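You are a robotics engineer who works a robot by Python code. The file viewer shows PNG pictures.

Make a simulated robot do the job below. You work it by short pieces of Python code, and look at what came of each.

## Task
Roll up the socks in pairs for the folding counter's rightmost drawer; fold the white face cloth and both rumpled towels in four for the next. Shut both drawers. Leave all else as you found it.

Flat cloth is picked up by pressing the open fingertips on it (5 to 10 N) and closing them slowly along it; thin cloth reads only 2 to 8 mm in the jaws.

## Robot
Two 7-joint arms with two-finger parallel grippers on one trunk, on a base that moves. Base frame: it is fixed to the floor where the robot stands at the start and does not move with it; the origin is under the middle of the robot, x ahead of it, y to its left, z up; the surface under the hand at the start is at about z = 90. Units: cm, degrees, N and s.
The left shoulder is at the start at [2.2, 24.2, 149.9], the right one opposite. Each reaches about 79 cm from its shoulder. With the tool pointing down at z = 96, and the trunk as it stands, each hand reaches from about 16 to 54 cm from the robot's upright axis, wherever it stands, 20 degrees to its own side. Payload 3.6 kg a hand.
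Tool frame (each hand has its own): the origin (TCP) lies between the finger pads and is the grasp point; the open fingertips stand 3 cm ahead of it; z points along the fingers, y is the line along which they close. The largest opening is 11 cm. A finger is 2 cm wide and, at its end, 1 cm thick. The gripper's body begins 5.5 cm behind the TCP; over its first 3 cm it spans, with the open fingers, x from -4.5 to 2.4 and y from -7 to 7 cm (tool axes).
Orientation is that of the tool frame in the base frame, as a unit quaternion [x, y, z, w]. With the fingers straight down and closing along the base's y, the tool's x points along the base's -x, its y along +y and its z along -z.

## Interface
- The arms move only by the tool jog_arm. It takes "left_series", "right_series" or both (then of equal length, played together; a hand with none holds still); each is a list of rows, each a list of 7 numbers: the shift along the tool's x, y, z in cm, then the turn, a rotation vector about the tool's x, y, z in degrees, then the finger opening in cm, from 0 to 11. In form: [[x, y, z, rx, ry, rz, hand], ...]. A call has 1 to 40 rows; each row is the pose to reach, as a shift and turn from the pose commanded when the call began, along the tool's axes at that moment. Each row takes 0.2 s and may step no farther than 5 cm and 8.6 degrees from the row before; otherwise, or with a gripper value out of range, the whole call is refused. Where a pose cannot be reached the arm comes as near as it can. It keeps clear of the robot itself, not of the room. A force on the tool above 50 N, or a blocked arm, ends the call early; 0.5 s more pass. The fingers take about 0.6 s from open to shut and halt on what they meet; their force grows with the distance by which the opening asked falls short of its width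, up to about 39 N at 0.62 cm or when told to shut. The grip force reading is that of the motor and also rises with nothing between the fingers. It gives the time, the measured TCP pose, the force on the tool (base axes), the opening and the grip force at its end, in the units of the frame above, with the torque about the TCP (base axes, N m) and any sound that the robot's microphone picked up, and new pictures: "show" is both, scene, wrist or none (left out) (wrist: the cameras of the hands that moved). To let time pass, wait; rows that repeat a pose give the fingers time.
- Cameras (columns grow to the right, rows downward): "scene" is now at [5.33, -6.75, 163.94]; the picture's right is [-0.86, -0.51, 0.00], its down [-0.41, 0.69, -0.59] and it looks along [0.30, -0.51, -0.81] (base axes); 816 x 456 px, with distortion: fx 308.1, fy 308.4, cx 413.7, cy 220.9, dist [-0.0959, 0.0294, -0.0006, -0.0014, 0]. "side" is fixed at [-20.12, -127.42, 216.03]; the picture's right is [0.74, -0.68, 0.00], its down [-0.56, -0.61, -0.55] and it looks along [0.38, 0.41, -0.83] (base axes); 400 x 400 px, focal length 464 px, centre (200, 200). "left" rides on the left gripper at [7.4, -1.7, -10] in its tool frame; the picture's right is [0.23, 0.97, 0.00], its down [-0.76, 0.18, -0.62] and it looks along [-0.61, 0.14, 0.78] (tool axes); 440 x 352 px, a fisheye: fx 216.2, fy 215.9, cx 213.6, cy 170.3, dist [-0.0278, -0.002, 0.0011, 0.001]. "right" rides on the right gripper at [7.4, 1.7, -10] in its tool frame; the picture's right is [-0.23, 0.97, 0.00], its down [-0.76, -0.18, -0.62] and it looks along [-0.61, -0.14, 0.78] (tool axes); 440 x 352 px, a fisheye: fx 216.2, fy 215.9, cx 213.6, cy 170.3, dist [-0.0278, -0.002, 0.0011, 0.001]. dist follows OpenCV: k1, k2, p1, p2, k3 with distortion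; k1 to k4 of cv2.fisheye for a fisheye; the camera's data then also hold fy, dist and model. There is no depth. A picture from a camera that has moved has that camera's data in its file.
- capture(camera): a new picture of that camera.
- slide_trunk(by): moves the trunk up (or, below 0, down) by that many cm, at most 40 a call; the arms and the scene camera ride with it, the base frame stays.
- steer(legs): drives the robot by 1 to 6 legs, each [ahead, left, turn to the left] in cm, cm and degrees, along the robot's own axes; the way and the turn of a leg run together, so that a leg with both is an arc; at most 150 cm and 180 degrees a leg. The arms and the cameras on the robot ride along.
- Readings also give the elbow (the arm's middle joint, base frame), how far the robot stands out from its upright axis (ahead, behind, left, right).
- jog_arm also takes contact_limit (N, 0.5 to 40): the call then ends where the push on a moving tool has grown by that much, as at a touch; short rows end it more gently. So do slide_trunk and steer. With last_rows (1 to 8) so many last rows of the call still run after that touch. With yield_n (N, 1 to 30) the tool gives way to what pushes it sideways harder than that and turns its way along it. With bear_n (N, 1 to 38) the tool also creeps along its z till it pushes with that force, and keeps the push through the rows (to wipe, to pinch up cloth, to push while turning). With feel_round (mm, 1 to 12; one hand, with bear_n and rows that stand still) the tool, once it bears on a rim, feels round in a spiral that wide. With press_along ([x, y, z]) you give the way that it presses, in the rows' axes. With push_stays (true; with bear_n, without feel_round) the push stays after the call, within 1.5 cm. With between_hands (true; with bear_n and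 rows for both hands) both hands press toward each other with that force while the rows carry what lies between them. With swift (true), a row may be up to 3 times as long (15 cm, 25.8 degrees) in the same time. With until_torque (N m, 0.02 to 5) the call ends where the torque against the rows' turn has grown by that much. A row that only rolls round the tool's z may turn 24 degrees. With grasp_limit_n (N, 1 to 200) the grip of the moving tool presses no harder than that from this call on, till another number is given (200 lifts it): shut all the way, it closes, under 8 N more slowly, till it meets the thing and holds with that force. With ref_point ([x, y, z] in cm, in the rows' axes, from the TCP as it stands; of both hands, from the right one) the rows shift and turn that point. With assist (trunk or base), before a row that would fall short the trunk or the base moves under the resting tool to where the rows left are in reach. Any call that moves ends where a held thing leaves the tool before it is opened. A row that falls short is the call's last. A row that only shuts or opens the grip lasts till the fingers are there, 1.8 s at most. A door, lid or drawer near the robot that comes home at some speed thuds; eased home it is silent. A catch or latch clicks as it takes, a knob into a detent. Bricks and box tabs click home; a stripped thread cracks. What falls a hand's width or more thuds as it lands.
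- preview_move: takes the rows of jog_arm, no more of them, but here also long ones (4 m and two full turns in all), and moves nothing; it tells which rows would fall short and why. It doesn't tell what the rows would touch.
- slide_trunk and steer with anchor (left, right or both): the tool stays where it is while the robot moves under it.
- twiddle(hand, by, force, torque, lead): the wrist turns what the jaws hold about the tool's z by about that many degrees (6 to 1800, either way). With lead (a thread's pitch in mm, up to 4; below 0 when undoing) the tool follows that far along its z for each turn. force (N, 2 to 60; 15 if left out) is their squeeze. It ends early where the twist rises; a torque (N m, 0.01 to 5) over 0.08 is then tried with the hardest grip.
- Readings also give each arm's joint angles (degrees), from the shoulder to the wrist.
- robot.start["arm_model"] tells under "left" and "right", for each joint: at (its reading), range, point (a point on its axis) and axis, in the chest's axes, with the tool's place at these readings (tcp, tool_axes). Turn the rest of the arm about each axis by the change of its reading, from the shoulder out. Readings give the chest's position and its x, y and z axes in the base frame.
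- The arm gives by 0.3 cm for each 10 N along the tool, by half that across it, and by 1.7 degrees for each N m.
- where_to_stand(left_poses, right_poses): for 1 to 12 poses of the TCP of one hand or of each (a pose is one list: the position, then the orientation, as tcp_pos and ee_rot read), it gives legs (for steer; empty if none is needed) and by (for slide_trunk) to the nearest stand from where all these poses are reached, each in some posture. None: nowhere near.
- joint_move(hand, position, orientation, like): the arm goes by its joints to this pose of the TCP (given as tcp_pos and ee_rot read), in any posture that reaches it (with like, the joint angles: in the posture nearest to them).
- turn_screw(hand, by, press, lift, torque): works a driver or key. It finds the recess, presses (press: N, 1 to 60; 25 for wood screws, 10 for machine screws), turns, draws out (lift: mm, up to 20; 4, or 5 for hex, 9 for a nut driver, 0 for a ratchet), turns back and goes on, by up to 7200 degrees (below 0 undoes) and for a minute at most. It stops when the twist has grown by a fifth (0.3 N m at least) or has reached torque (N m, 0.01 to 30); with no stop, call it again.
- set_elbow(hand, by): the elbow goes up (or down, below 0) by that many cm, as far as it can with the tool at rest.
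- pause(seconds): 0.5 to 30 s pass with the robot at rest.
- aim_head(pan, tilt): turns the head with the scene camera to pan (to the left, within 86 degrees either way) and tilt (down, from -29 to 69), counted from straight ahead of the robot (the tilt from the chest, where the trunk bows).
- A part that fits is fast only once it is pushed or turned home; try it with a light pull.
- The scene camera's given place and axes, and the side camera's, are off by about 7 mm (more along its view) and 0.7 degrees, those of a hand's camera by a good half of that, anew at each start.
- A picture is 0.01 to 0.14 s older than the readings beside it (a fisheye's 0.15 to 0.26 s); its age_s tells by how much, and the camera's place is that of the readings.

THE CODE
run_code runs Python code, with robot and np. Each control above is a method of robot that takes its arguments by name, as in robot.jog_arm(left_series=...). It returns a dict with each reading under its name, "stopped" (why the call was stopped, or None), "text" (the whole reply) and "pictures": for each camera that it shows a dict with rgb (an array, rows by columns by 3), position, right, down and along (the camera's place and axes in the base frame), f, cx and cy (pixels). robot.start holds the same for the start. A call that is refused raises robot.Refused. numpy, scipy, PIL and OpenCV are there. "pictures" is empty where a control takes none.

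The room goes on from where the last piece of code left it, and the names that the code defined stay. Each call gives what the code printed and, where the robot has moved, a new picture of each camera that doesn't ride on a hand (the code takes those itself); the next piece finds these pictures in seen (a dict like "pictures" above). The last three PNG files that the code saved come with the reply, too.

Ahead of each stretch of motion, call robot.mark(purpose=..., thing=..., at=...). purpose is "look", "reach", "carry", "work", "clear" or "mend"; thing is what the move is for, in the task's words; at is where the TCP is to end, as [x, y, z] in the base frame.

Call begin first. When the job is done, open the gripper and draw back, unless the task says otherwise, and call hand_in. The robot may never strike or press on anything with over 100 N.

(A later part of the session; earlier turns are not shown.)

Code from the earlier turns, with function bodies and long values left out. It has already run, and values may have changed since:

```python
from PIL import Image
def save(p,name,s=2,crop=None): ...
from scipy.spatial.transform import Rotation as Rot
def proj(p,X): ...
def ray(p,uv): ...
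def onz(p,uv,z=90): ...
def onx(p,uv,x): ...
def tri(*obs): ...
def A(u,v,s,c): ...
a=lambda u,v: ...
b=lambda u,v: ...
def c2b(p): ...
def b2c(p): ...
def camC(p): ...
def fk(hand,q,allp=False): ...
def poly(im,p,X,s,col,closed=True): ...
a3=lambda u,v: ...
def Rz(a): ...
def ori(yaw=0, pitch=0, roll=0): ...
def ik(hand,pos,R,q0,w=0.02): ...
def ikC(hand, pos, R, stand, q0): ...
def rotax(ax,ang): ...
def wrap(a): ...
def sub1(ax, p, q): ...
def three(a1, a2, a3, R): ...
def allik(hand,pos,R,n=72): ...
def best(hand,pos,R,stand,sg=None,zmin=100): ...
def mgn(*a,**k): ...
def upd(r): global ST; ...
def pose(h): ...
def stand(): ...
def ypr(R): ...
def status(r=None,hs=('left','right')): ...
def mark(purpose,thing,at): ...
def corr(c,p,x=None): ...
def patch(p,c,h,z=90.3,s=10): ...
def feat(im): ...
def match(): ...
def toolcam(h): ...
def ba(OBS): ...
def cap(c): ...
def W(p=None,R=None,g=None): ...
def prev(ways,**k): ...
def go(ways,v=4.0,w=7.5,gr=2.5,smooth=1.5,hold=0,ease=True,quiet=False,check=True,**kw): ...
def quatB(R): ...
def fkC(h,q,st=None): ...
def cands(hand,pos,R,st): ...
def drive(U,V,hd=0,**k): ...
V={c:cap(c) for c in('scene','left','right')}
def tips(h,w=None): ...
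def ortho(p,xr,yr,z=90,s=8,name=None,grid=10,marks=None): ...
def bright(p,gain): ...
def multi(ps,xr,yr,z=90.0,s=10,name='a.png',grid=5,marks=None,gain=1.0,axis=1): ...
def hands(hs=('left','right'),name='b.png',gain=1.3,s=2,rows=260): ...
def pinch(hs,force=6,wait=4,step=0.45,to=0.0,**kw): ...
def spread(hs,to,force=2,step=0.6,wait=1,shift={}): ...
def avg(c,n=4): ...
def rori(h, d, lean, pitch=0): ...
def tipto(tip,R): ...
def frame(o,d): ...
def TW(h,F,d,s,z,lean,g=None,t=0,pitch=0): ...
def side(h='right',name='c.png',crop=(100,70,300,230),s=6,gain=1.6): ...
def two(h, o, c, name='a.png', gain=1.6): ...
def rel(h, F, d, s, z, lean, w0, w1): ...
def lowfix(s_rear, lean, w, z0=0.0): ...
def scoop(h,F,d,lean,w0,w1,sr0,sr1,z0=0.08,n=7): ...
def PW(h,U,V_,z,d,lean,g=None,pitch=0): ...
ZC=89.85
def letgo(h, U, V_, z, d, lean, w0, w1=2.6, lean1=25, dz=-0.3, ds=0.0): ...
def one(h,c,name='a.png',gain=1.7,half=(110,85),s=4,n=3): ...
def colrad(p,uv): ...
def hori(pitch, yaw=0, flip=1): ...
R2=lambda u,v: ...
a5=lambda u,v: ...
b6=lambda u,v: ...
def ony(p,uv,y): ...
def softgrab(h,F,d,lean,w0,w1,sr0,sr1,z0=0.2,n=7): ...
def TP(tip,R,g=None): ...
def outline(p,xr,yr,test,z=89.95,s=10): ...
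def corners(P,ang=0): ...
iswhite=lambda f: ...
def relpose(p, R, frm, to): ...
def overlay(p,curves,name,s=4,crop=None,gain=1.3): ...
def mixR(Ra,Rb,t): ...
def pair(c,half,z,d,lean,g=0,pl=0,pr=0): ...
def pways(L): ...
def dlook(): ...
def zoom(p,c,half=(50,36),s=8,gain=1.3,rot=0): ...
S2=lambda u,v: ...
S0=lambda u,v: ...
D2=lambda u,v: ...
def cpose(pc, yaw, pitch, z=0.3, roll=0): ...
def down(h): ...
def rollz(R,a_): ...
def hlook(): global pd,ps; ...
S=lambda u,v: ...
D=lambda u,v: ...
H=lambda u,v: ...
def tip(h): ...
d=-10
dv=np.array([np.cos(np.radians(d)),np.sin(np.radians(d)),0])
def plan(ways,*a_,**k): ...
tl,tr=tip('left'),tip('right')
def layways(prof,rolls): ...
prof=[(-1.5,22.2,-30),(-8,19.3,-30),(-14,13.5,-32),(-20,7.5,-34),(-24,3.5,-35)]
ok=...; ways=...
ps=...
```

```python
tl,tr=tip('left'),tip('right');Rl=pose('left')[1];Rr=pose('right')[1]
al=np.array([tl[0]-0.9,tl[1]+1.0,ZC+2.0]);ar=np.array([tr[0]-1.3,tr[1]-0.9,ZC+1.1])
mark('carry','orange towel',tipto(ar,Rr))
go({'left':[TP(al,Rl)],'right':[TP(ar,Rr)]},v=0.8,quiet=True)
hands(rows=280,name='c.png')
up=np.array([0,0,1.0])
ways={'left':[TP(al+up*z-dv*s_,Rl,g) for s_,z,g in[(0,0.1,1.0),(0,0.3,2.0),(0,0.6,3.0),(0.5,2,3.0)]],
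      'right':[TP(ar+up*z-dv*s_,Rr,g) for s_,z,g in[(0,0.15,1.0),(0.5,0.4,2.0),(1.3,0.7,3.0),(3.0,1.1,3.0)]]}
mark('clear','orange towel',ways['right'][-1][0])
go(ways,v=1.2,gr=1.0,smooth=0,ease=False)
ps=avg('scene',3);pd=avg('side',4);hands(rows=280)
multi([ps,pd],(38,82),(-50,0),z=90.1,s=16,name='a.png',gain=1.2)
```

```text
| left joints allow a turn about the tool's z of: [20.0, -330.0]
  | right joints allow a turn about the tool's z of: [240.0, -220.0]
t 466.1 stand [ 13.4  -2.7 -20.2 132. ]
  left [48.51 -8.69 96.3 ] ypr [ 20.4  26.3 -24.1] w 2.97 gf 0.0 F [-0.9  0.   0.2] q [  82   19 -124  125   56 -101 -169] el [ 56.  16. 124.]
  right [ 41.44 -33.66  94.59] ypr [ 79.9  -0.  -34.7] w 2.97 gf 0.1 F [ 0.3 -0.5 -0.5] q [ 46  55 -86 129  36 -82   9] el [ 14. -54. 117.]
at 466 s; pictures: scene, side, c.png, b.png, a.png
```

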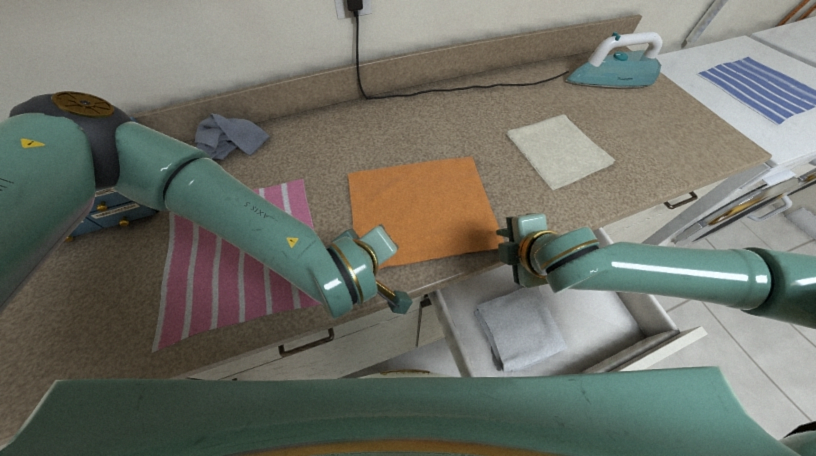

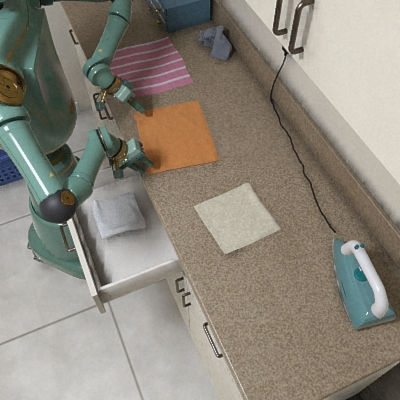

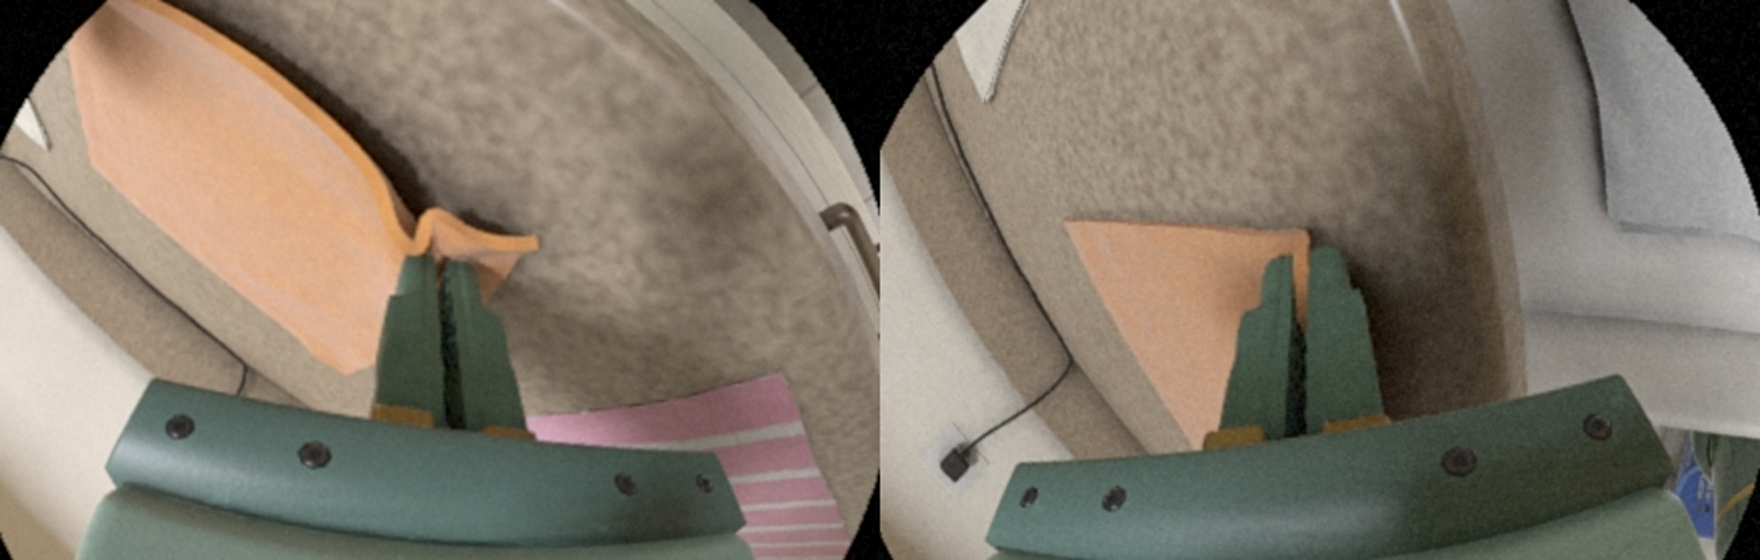

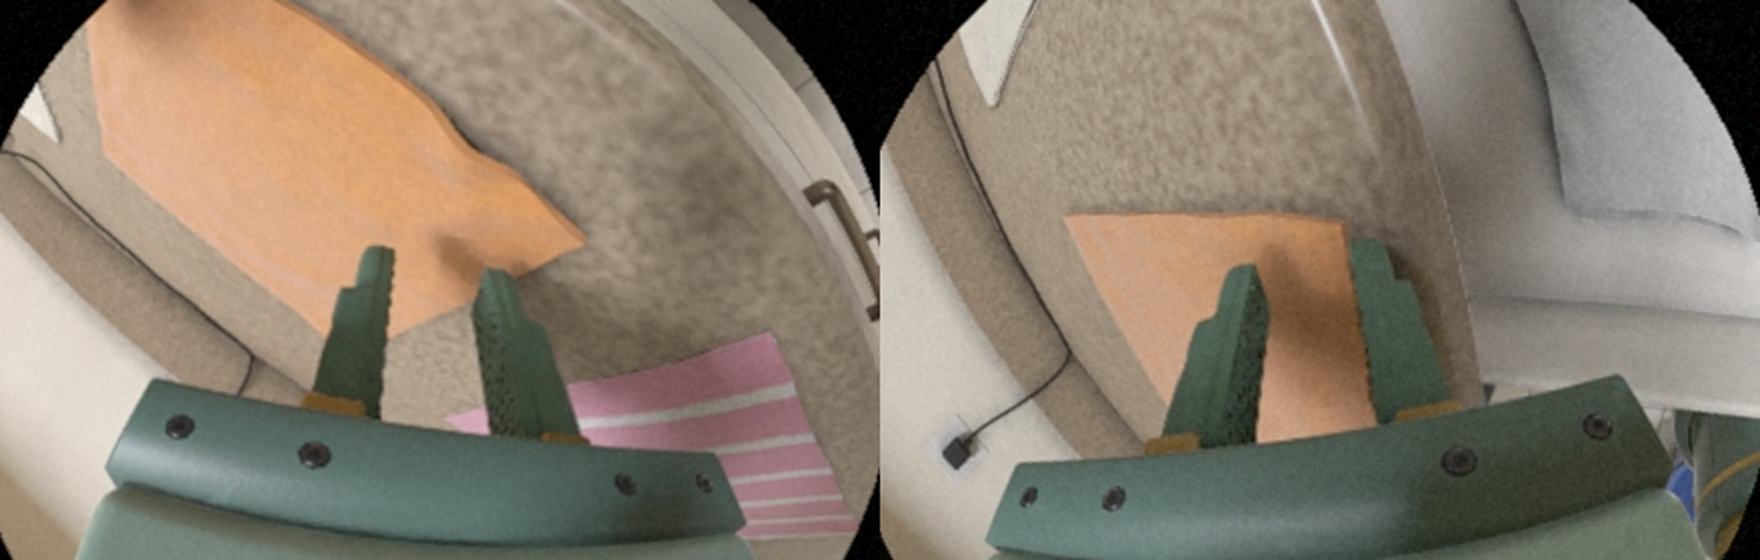

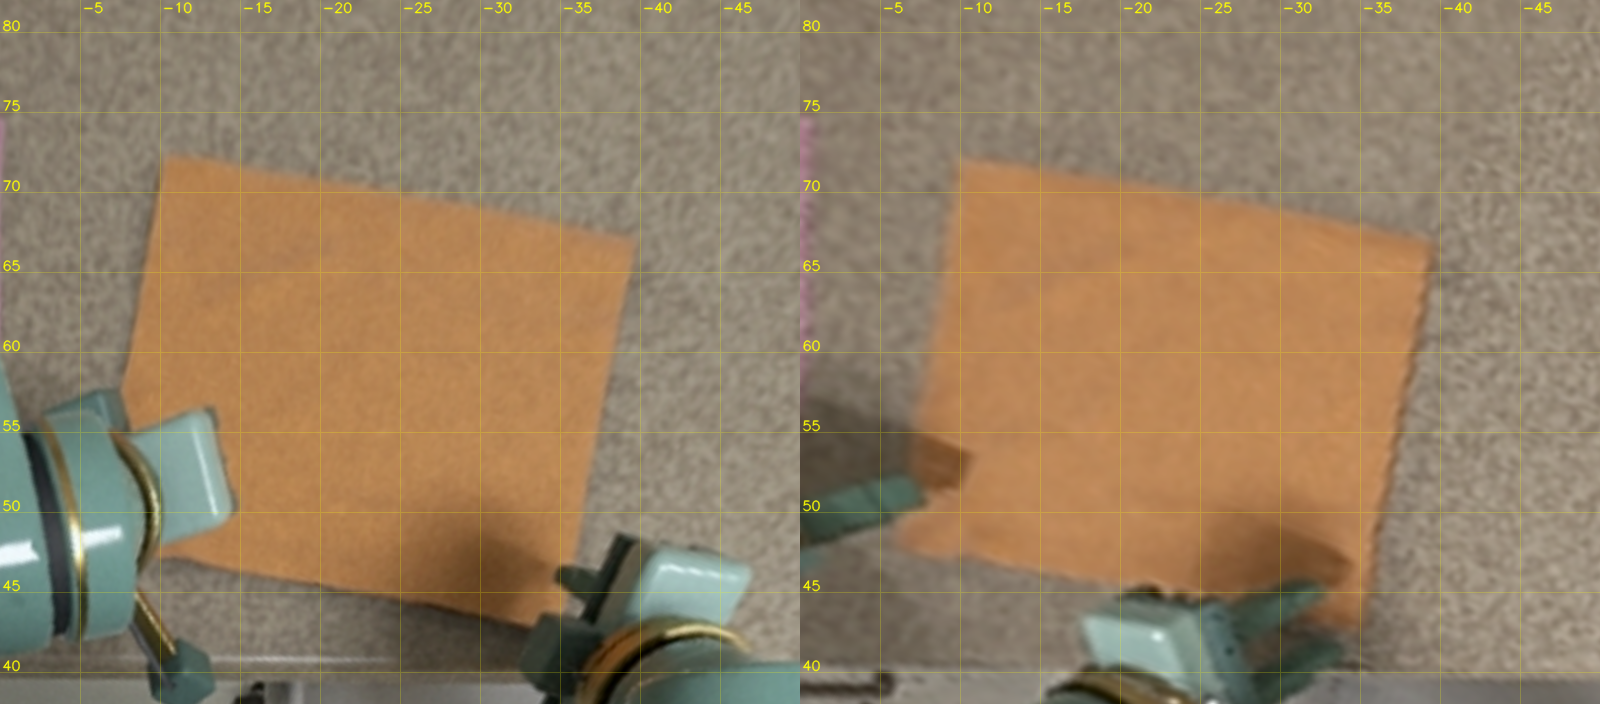

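```python
PL=np.array([59.55,-9.5]);PR=np.array([54.85,-35.9]);d=-10
tl,tr=tip('left'),tip('right');Rl=pose('left')[1];Rr=pose('right')[1];y0,p0_,r0_=ypr(Rl)
ways={'left':[],'right':[]}
for t in np.linspace(0,1,7)[1:]:
    zl=tl[2]+(ZC+4-tl[2])*t+3.0*np.sin(np.pi*t);zr=tr[2]+(ZC+4-tr[2])*min(1,2.5*t)+1.5*np.sin(np.pi*t)
    a_=tl+(np.r_[PL,0]-tl)*t;a_[2]=zl;b_=tr+(np.r_[PR,0]-tr)*t;b_[2]=zr
    zax=Rl[:,2]*(1-t)+np.array([0,0,-1.0])*t;zax/=np.linalg.norm(zax)
    sw=Rot.align_vectors([zax],[Rl[:,2]])[0].as_matrix()@Rl
    if t==np.linspace(0,1,7)[1]:
        swf=Rot.align_vectors([[0,0,-1.0]],[Rl[:,2]])[0].as_matrix()@Rl;tot=(260-ypr(swf)[0]);print(tot)
    ways['left'].append(TP(a_,rollz(sw,-tot*t),3+1.5*t));ways['right'].append(TP(b_,mixR(Rr,rori('right',d,0),t),3+1.5*t))
print(ypr(ways['left'][-1][1]))
r=prev(ways,w=8.2)
if 'every row' in r['text']:
    mark('reach','orange towel',ways['right'][-1][0])
    go(ways,w=8.2)
    for h in('left','right'): V[h]=avg(h,3)
    im=[ortho(bright(V['left'],1.2),(40,76),(-22,2),90.1,20,grid=5,marks=tips('left')),ortho(bright(V['right'],1.2),(38,74),(-47,-23),90.1,20,grid=5,marks=tips('right'))]
    Image.fromarray(np.concatenate(im,1)).save('a.png')
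```

```text
245.3658351310442
[-100.   -0.    0.]
32 rows: every row is in reach
  | left joints allow a turn about the tool's z of: [190.0, -160.0]
  | right joints allow a turn about the tool's z of: [190.0, -150.0]
t 472.9 stand [ 13.4  -2.7 -20.2 132. ]
  left [59.54 -9.53 96.84] ypr [-99.6  -0.1  -0.1] w 4.48 gf 0.0 F [ 0.  -0.4 -0.3] q [ 73  24 -92  89 101 -96  16] el [ 55.  18. 122.]
  right [ 54.84 -35.89  96.82] ypr [80.   0.1  0.1] w 4.48 gf 0.1 F [-0.3 -0.4 -0.3] q [  68   30  -81   81  100 -100  -19] el [ 29. -48. 120.]
at 473 s; pictures: scene, side, a.png
```

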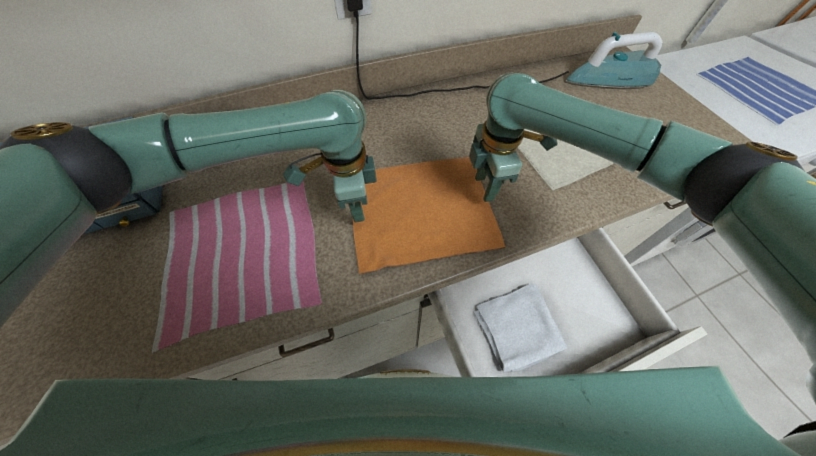

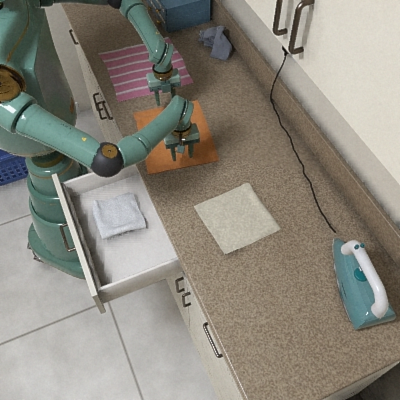

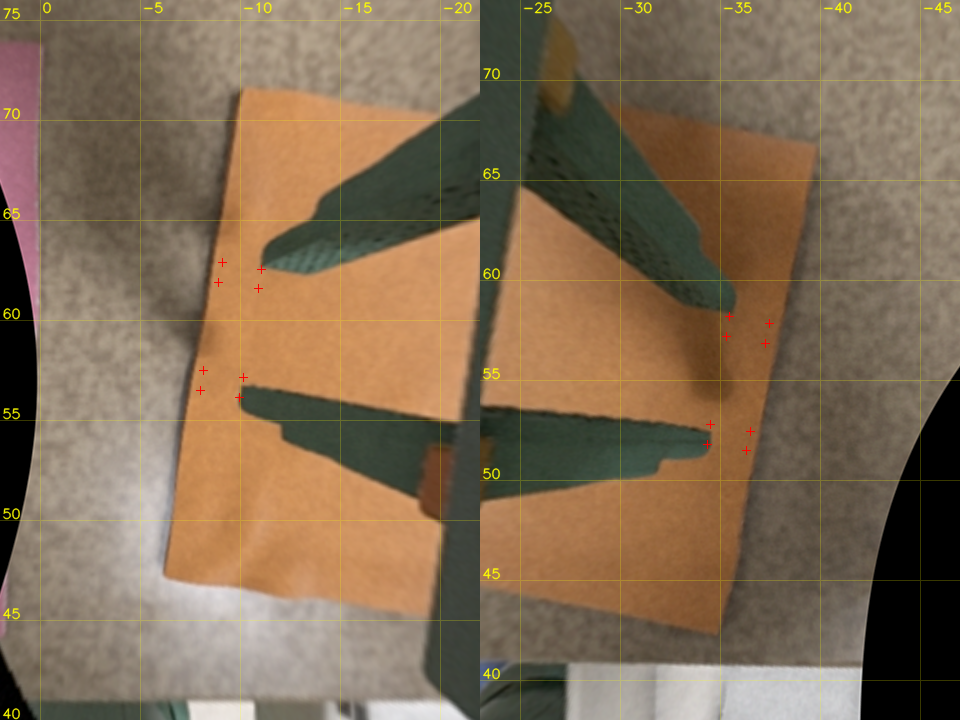

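```python
PL=np.array([59.15,-9.55]);PR=np.array([54.8,-35.95])
ways={'left':[PW('left',*PL,0.35,d,0,4.5)],'right':[PW('right',*PR,0.35,d,0,4.5)]}
mark('reach','orange towel',ways['right'][-1][0])
go(ways,v=1.5,quiet=True)
r=pinch(['left','right'],force=6,wait=2,step=0.65)
hands()
```

```text
| left_mean force: [-0.18, -0.56, 5.35]
  | right_mean force: [-0.06, -0.17, 5.58]
  | left joints allow a turn about the tool's z of: [180.0, -160.0]
  | right joints allow a turn about the tool's z of: [190.0, -150.0]
t 477.9 stand [ 13.4  -2.7 -20.2 132. ]
  left [59.15 -9.53 93.13] ypr [-100.2    0.5    0.2] w 0.42 gf 39.3 F [-0.7 -0.8  5.6] q [ 69  23 -92  86  95 -91  13] el [ 54.  18. 120.]
  right [ 54.8 -35.9  93.2] ypr [79.8  0.2 -0.1] w 0.36 gf 39.4 F [-0.7 -0.2  5.4] q [ 65  28 -81  76  96 -95 -23] el [ 29. -47. 119.]
at 478 s; pictures: scene, side, b.png
```

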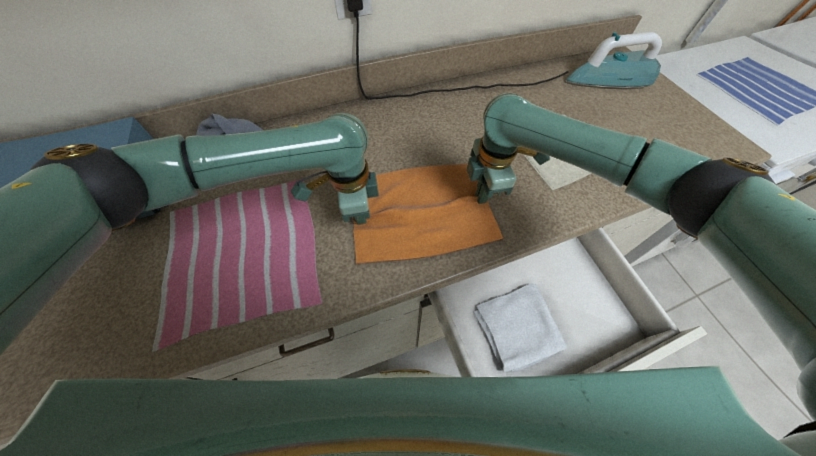

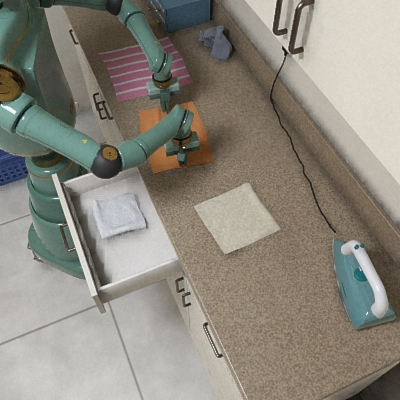

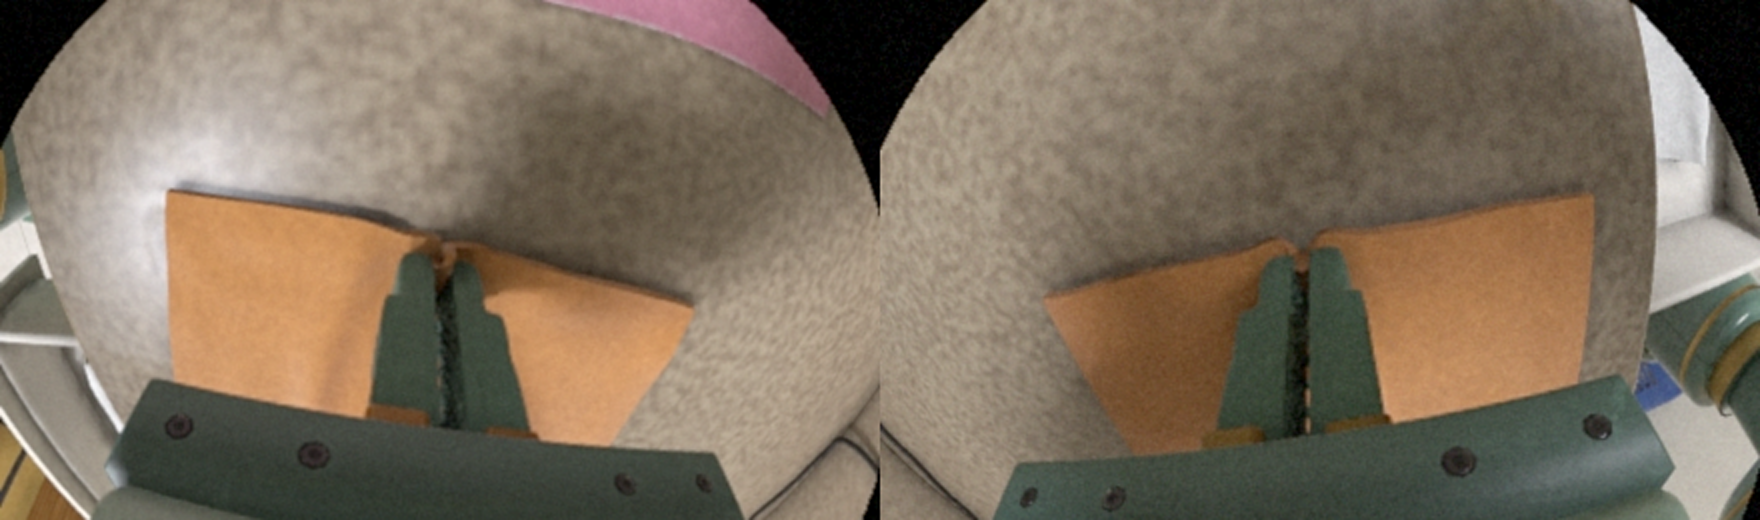

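```python
pl=pose('left')[0];pr=pose('right')[0];c0=(pl+pr)[:2]/2;half=np.linalg.norm(pl-pr)/2;print(c0,half)
dv=np.array([np.cos(np.radians(d)),np.sin(np.radians(d))]);c1=c0+dv*6
ways=pways([pair(c0,half+0.05,5,d,0),pair(c0+dv*1.5,half+0.1,10.5,d,0),pair(c1,half+0.1,13.5,d,-5)])
r=prev(ways,v=2)
if 'every row' in r['text']:
    mark('work','orange towel',ways['right'][-1][0])
    go(ways,v=2)
    hands(rows=300)
    ps=avg('scene',2);save(bright(ps,1.2),'a.png',6,crop=(320,90,540,230))
```

```text
[ 56.97 -22.72] 13.366343927940804
10 rows: every row is in reach
  | left joints allow a turn about the tool's z of: [190.0, -180.0]
  | right joints allow a turn about the tool's z of: [200.0, -150.0]
t 480.4 stand [ 13.4  -2.7 -20.2 132. ]
  left [ 64.99 -10.55 106.05] ypr [-100.2   -0.3    4.9] w 0.42 gf 38.9 F [-0.3 -0.4 -0.5] q [  84   24  -89   86  109 -103   15] el [ 57.  18. 127.]
  right [ 60.29 -36.96 106.07] ypr [80.3 -0.3 -4.8] w 0.36 gf 39.4 F [-0.  -0.2 -0.5] q [  78   26  -78   75  106 -106  -20] el [ 32. -47. 125.]
at 482 s; pictures: scene, side, b.png, a.png
```

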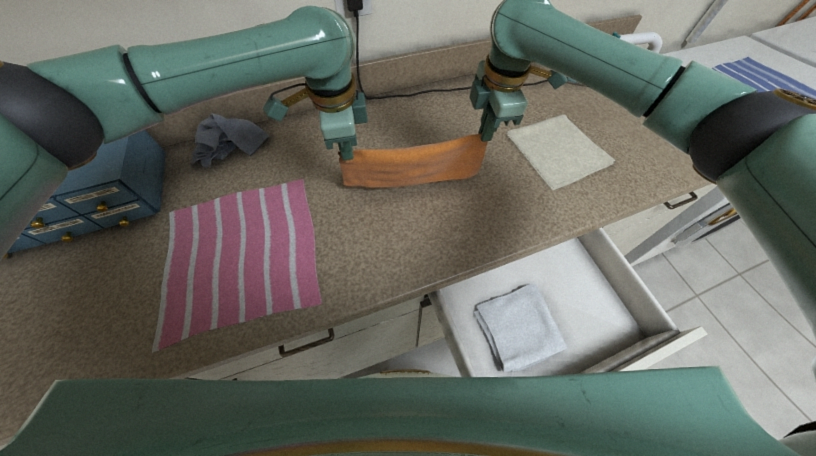

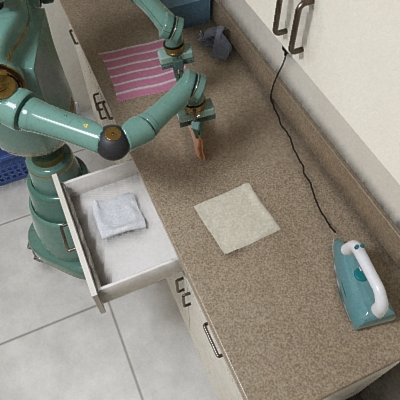

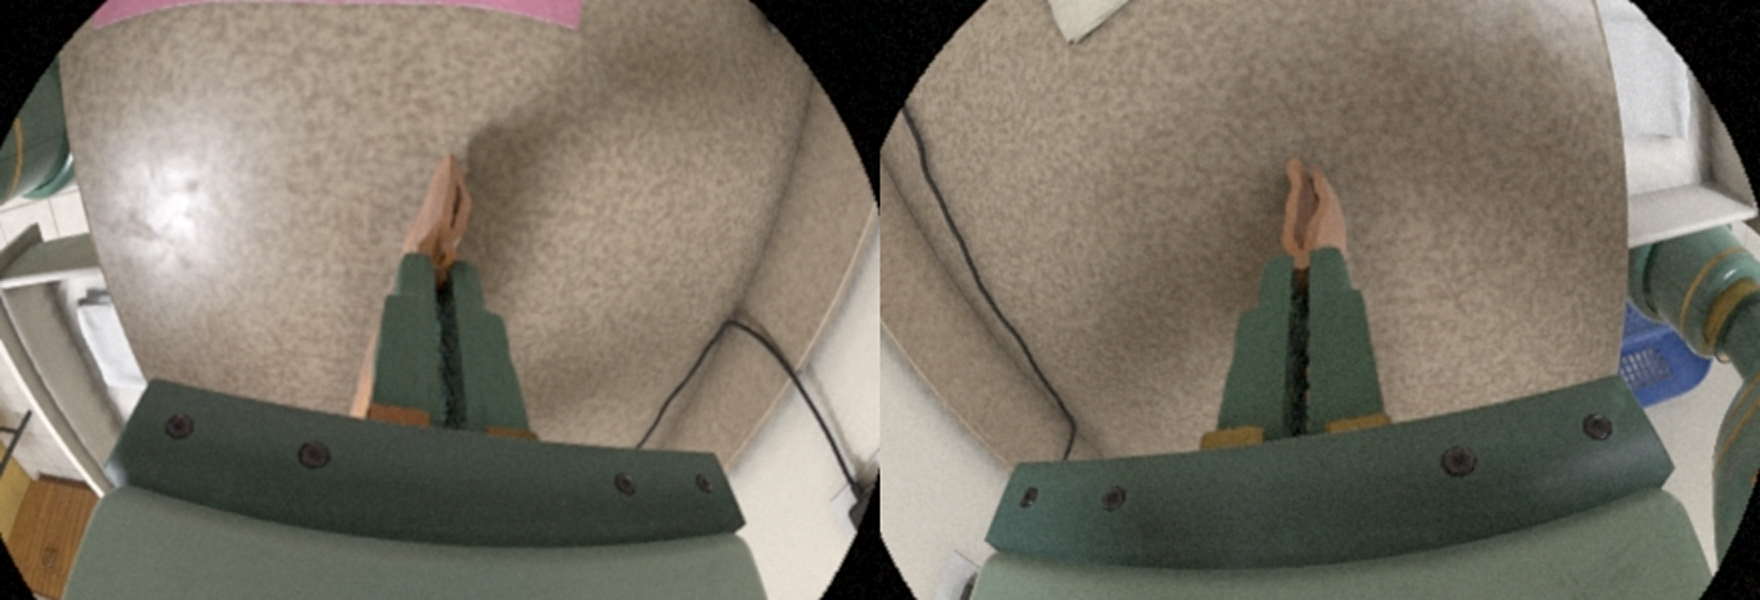

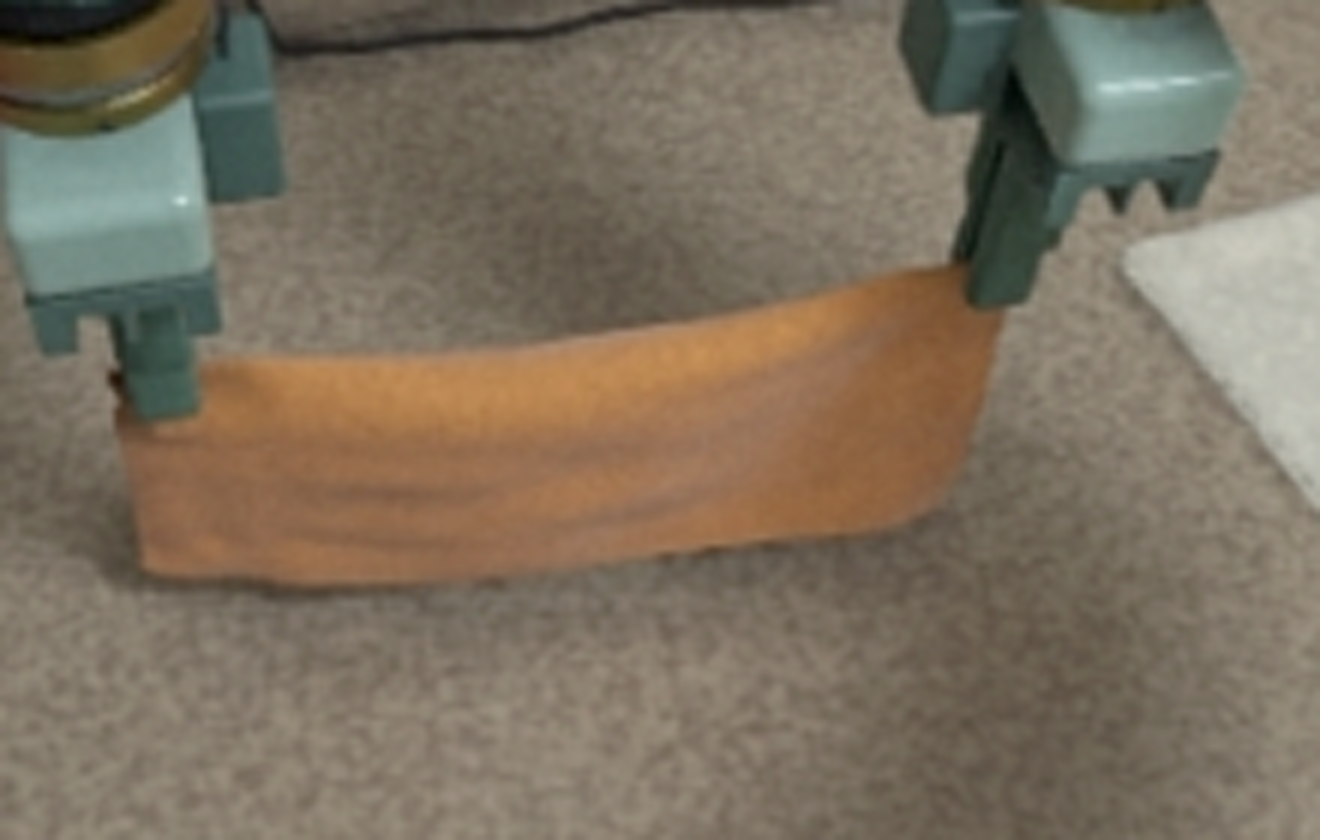

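```python
ways=pways([pair(c1+dv*s_,half+e_,z,d,l) for s_,z,l,e_ in[(-1.5,11.6,-8,0.3),(-5,9.4,-15,0.4),(-9,5.5,-25,0.4),(-13.8,1.05,-35,0.4)]])
r=prev(ways,v=1.5)
if 'every row' in r['text']:
    mark('work','orange towel',ways['right'][-1][0])
    go(ways,v=1.5)
    hands(rows=300)
    multi([avg('scene',3),avg('side',3)],(38,72),(-46,0),z=90.3,s=17,name='a.png',gain=1.2)
```

```text
15 rows: every row is in reach
  | left joints allow a turn about the tool's z of: [260.0, -190.0]
  | right joints allow a turn about the tool's z of: [240.0, -220.0]
t 485.5 stand [ 13.4  -2.7 -20.2 132. ]
  left [50.   -7.53 93.28] ypr [-100.2    0.1   35. ] w 0.39 gf 38.9 F [-1.  -0.8  0.8] q [  64   23 -110  118   57 -114   64] el [ 53.  19. 117.]
  right [ 45.21 -34.58  93.34] ypr [ 80.    0.4 -35.3] w 0.36 gf 39.7 F [ 0.2 -0.3 -0.3] q [ 45  52 -83 121  36 -76   3] el [ 15. -53. 116.]
at 485 s; pictures: scene, side, b.png, a.png
```

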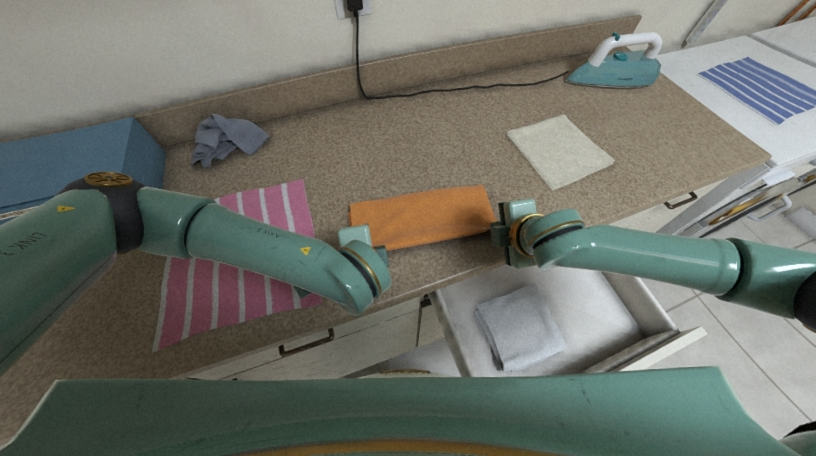

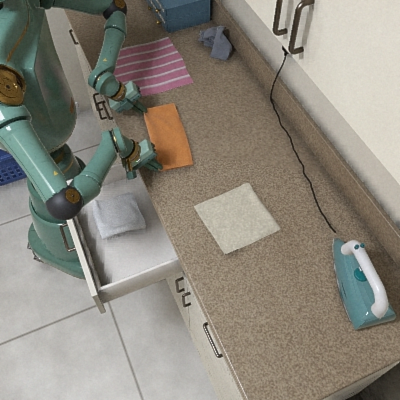

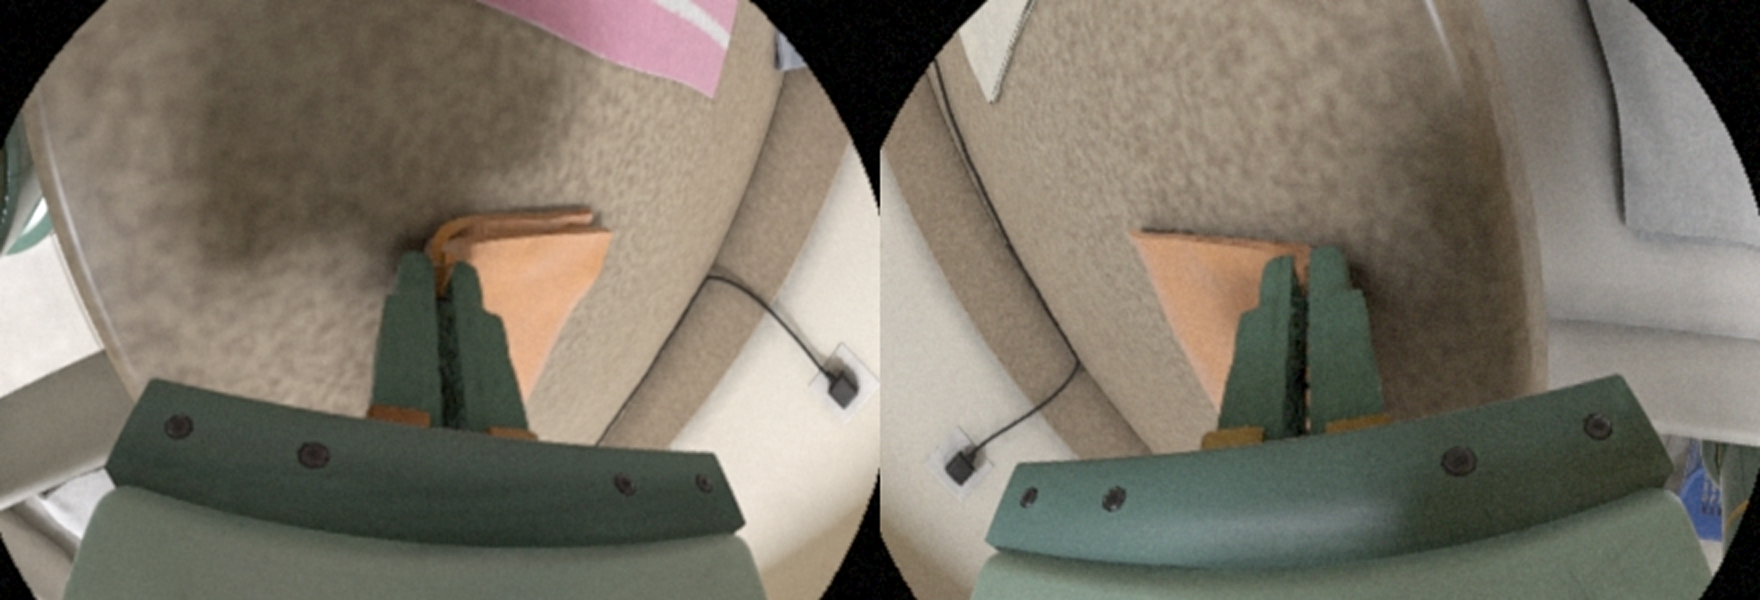

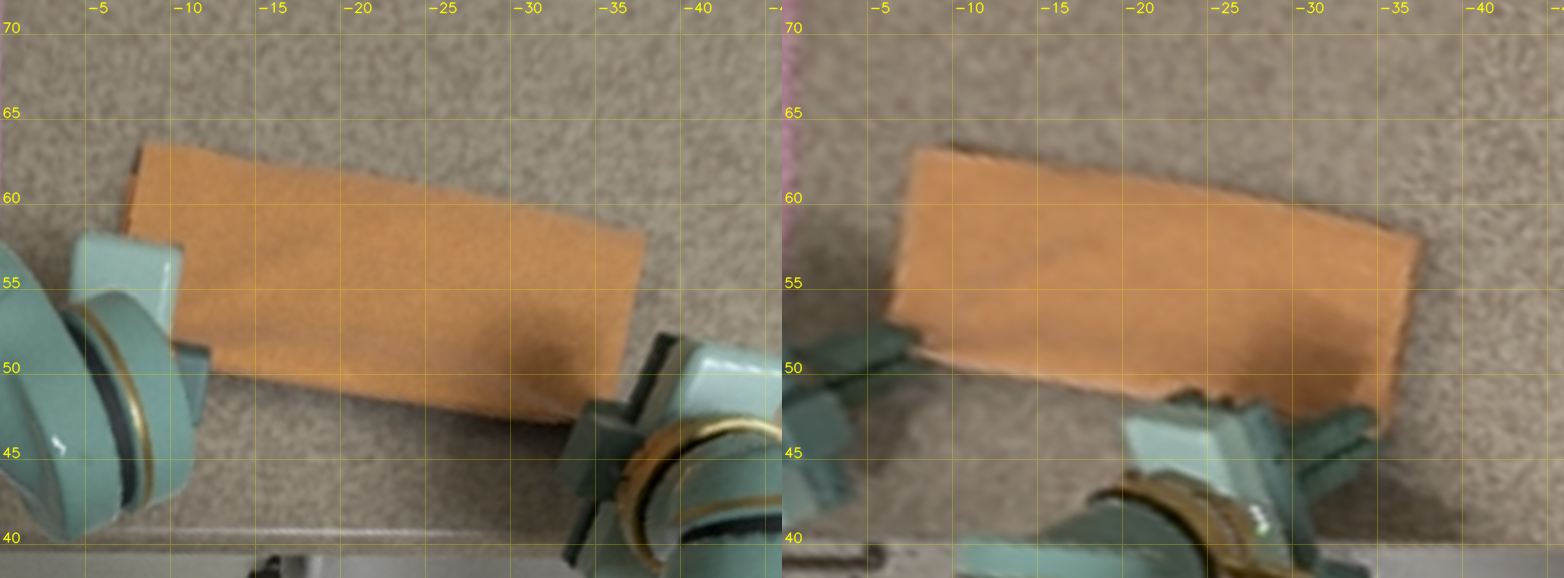

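```python
c2_=c1+dv*-13.8
ways=pways([pair(c2_+dv*s_,half+0.4,z,d,l,g) for s_,z,l,g in[(0,1.2,-35,1.0),(-0.5,1.45,-35,2.0),(-1.3,1.75,-35,3.0),(-2.4,2.2,-35,3.0)]])
mark('clear','orange towel',ways['right'][-1][0])
go(ways,v=1.1,gr=1.0,smooth=0,ease=False,quiet=True)
e1=pair(c2_+dv*-3.6,half+0.4,5.5,d,-32,3.4)
PM=np.array([54.6,-22.0])
ways={'left':[e1[0],W((58,0,103),ori(-55,20,18),4.0),W((74,10,103),ori(-10,30,0),4.5)],
      'right':[e1[1],W((49,-29,101),ori(40,0,-14),5),W((PM[0],PM[1],ZC+3+5),ori(d,0),6.2)]}
r=prev(ways)
if 'every row' in r['text']:
    mark('reach','orange towel',ways['right'][-1][0])
    go(ways)
    hands(rows=300)
    multi([avg('scene',3),avg('side',3),avg('right',3)],(40,68),(-42,-2),z=90.4,s=14,name='a.png',marks=tips('right'),gain=1.2)
```

```text
16 rows: every row is in reach
  | left joints allow a turn about the tool's z of: [260.0, -90.0]
  | right joints allow a turn about the tool's z of: [80.0, -260.0]
t 490.8 stand [ 13.4  -2.7 -20.2 132. ]
  left [ 73.97   9.91 103.08] ypr [-10.3  29.9   0.3] w 4.34 gf 0.0 F [-1.  -0.2  0.1] q [ 64  58 -75 104  70 -80  84] el [ 50.  36. 124.]
  right [ 54.63 -22.    97.84] ypr [-10.1   0.1  -0.1] w 6.27 gf 0.0 F [-0.2 -0.4 -0.5] q [  62   14  -74   85   97 -115   93] el [ 32. -41. 117.]
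at 491 s; pictures: scene, side, b.png, a.png
```

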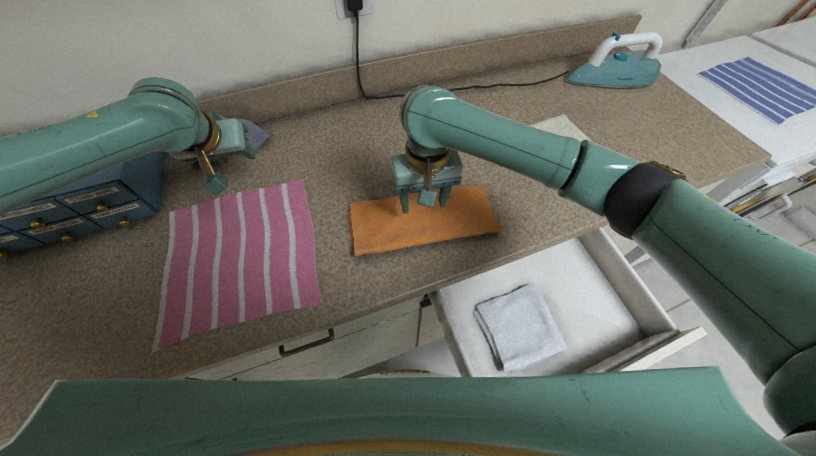

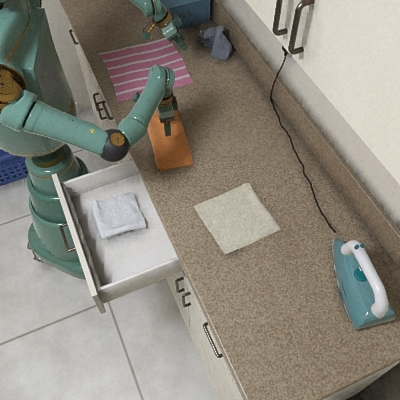

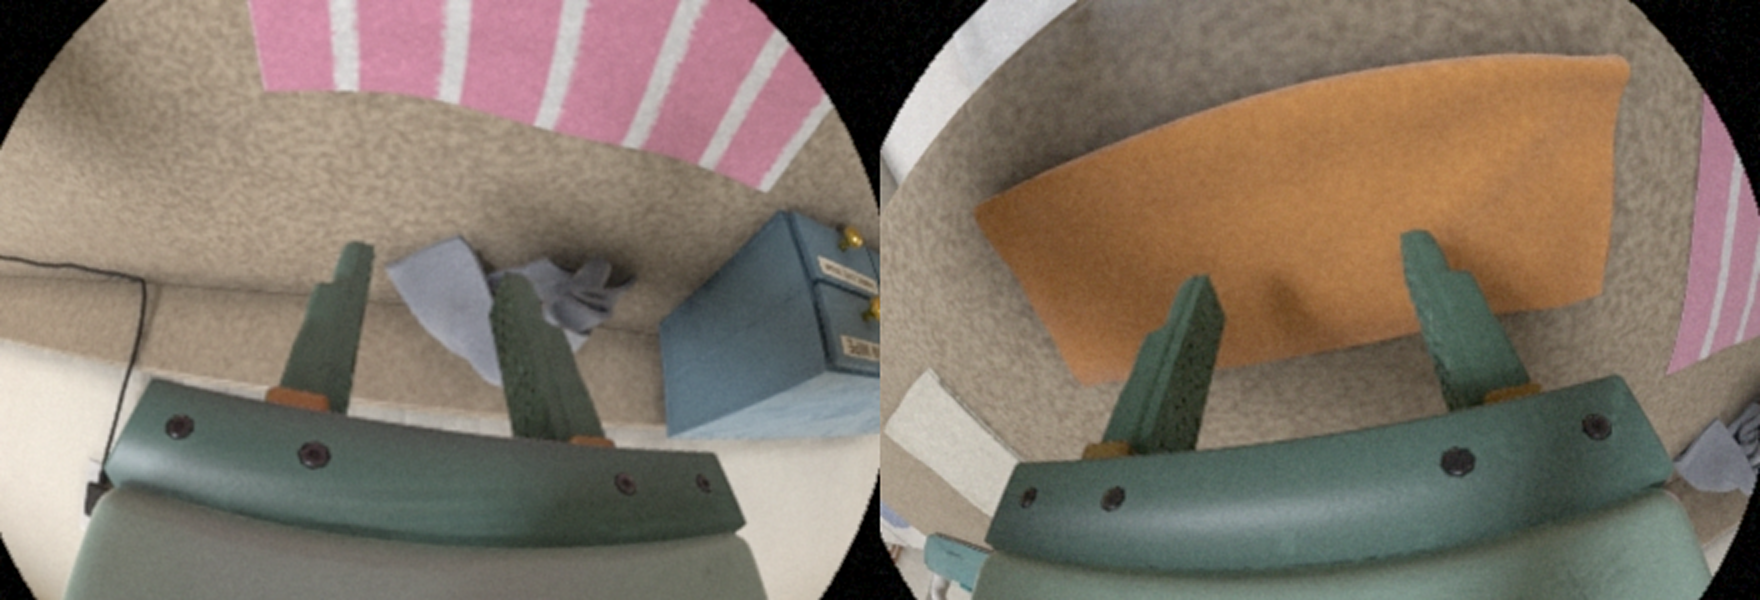

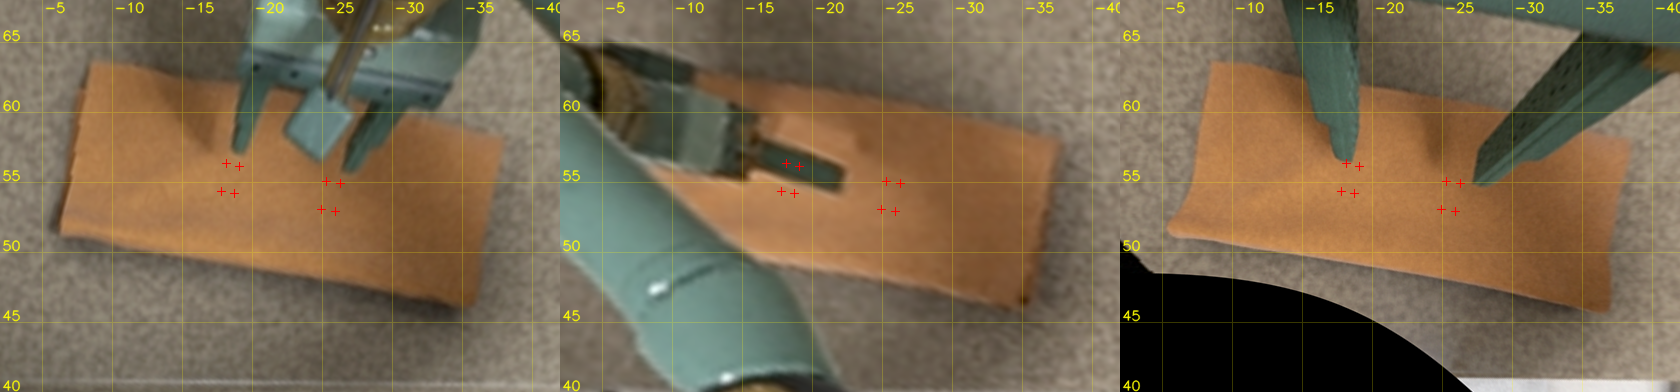

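```python
V['gr_l3']=avg('left',4)
p=np.array([54.7,-22.15,ZC+3+0.6])
mark('reach','orange towel',p)
go({'right':[W(p,ori(d,0),6.2)]},v=1.8,quiet=True)
r=pinch(['right'],force=7,wait=2,step=0.6)
hands(('right',),rows=300,s=3)
save(avg('scene',3),'a.png',6,crop=(330,150,520,280))
```

```text
STOPPED: stopped in row 10 (right hand): the held thing left the tool; the commanded pose is now the measured one
  | left_mean force: [-1.01, 0.11, -0.03]
  | right_mean force: [-0.42, -0.51, 6.43]
  | right joints allow a turn about the tool's z of: [80.0, -250.0]
  | stopped in row 10 (right hand): the held thing left the tool; the commanded pose is now the measured one
t 496.1 stand [ 13.4  -2.7 -20.2 132. ]
  right [ 54.81 -22.19  93.52] ypr [-10.1   0.1  -0.3] w 1.48 gf 2.3 F [-1.  -0.1  3.5] q [  58   13  -75   79   90 -109   87] el [ 32. -40. 115.]
at 496 s; pictures: scene, side, b.png, a.png
```

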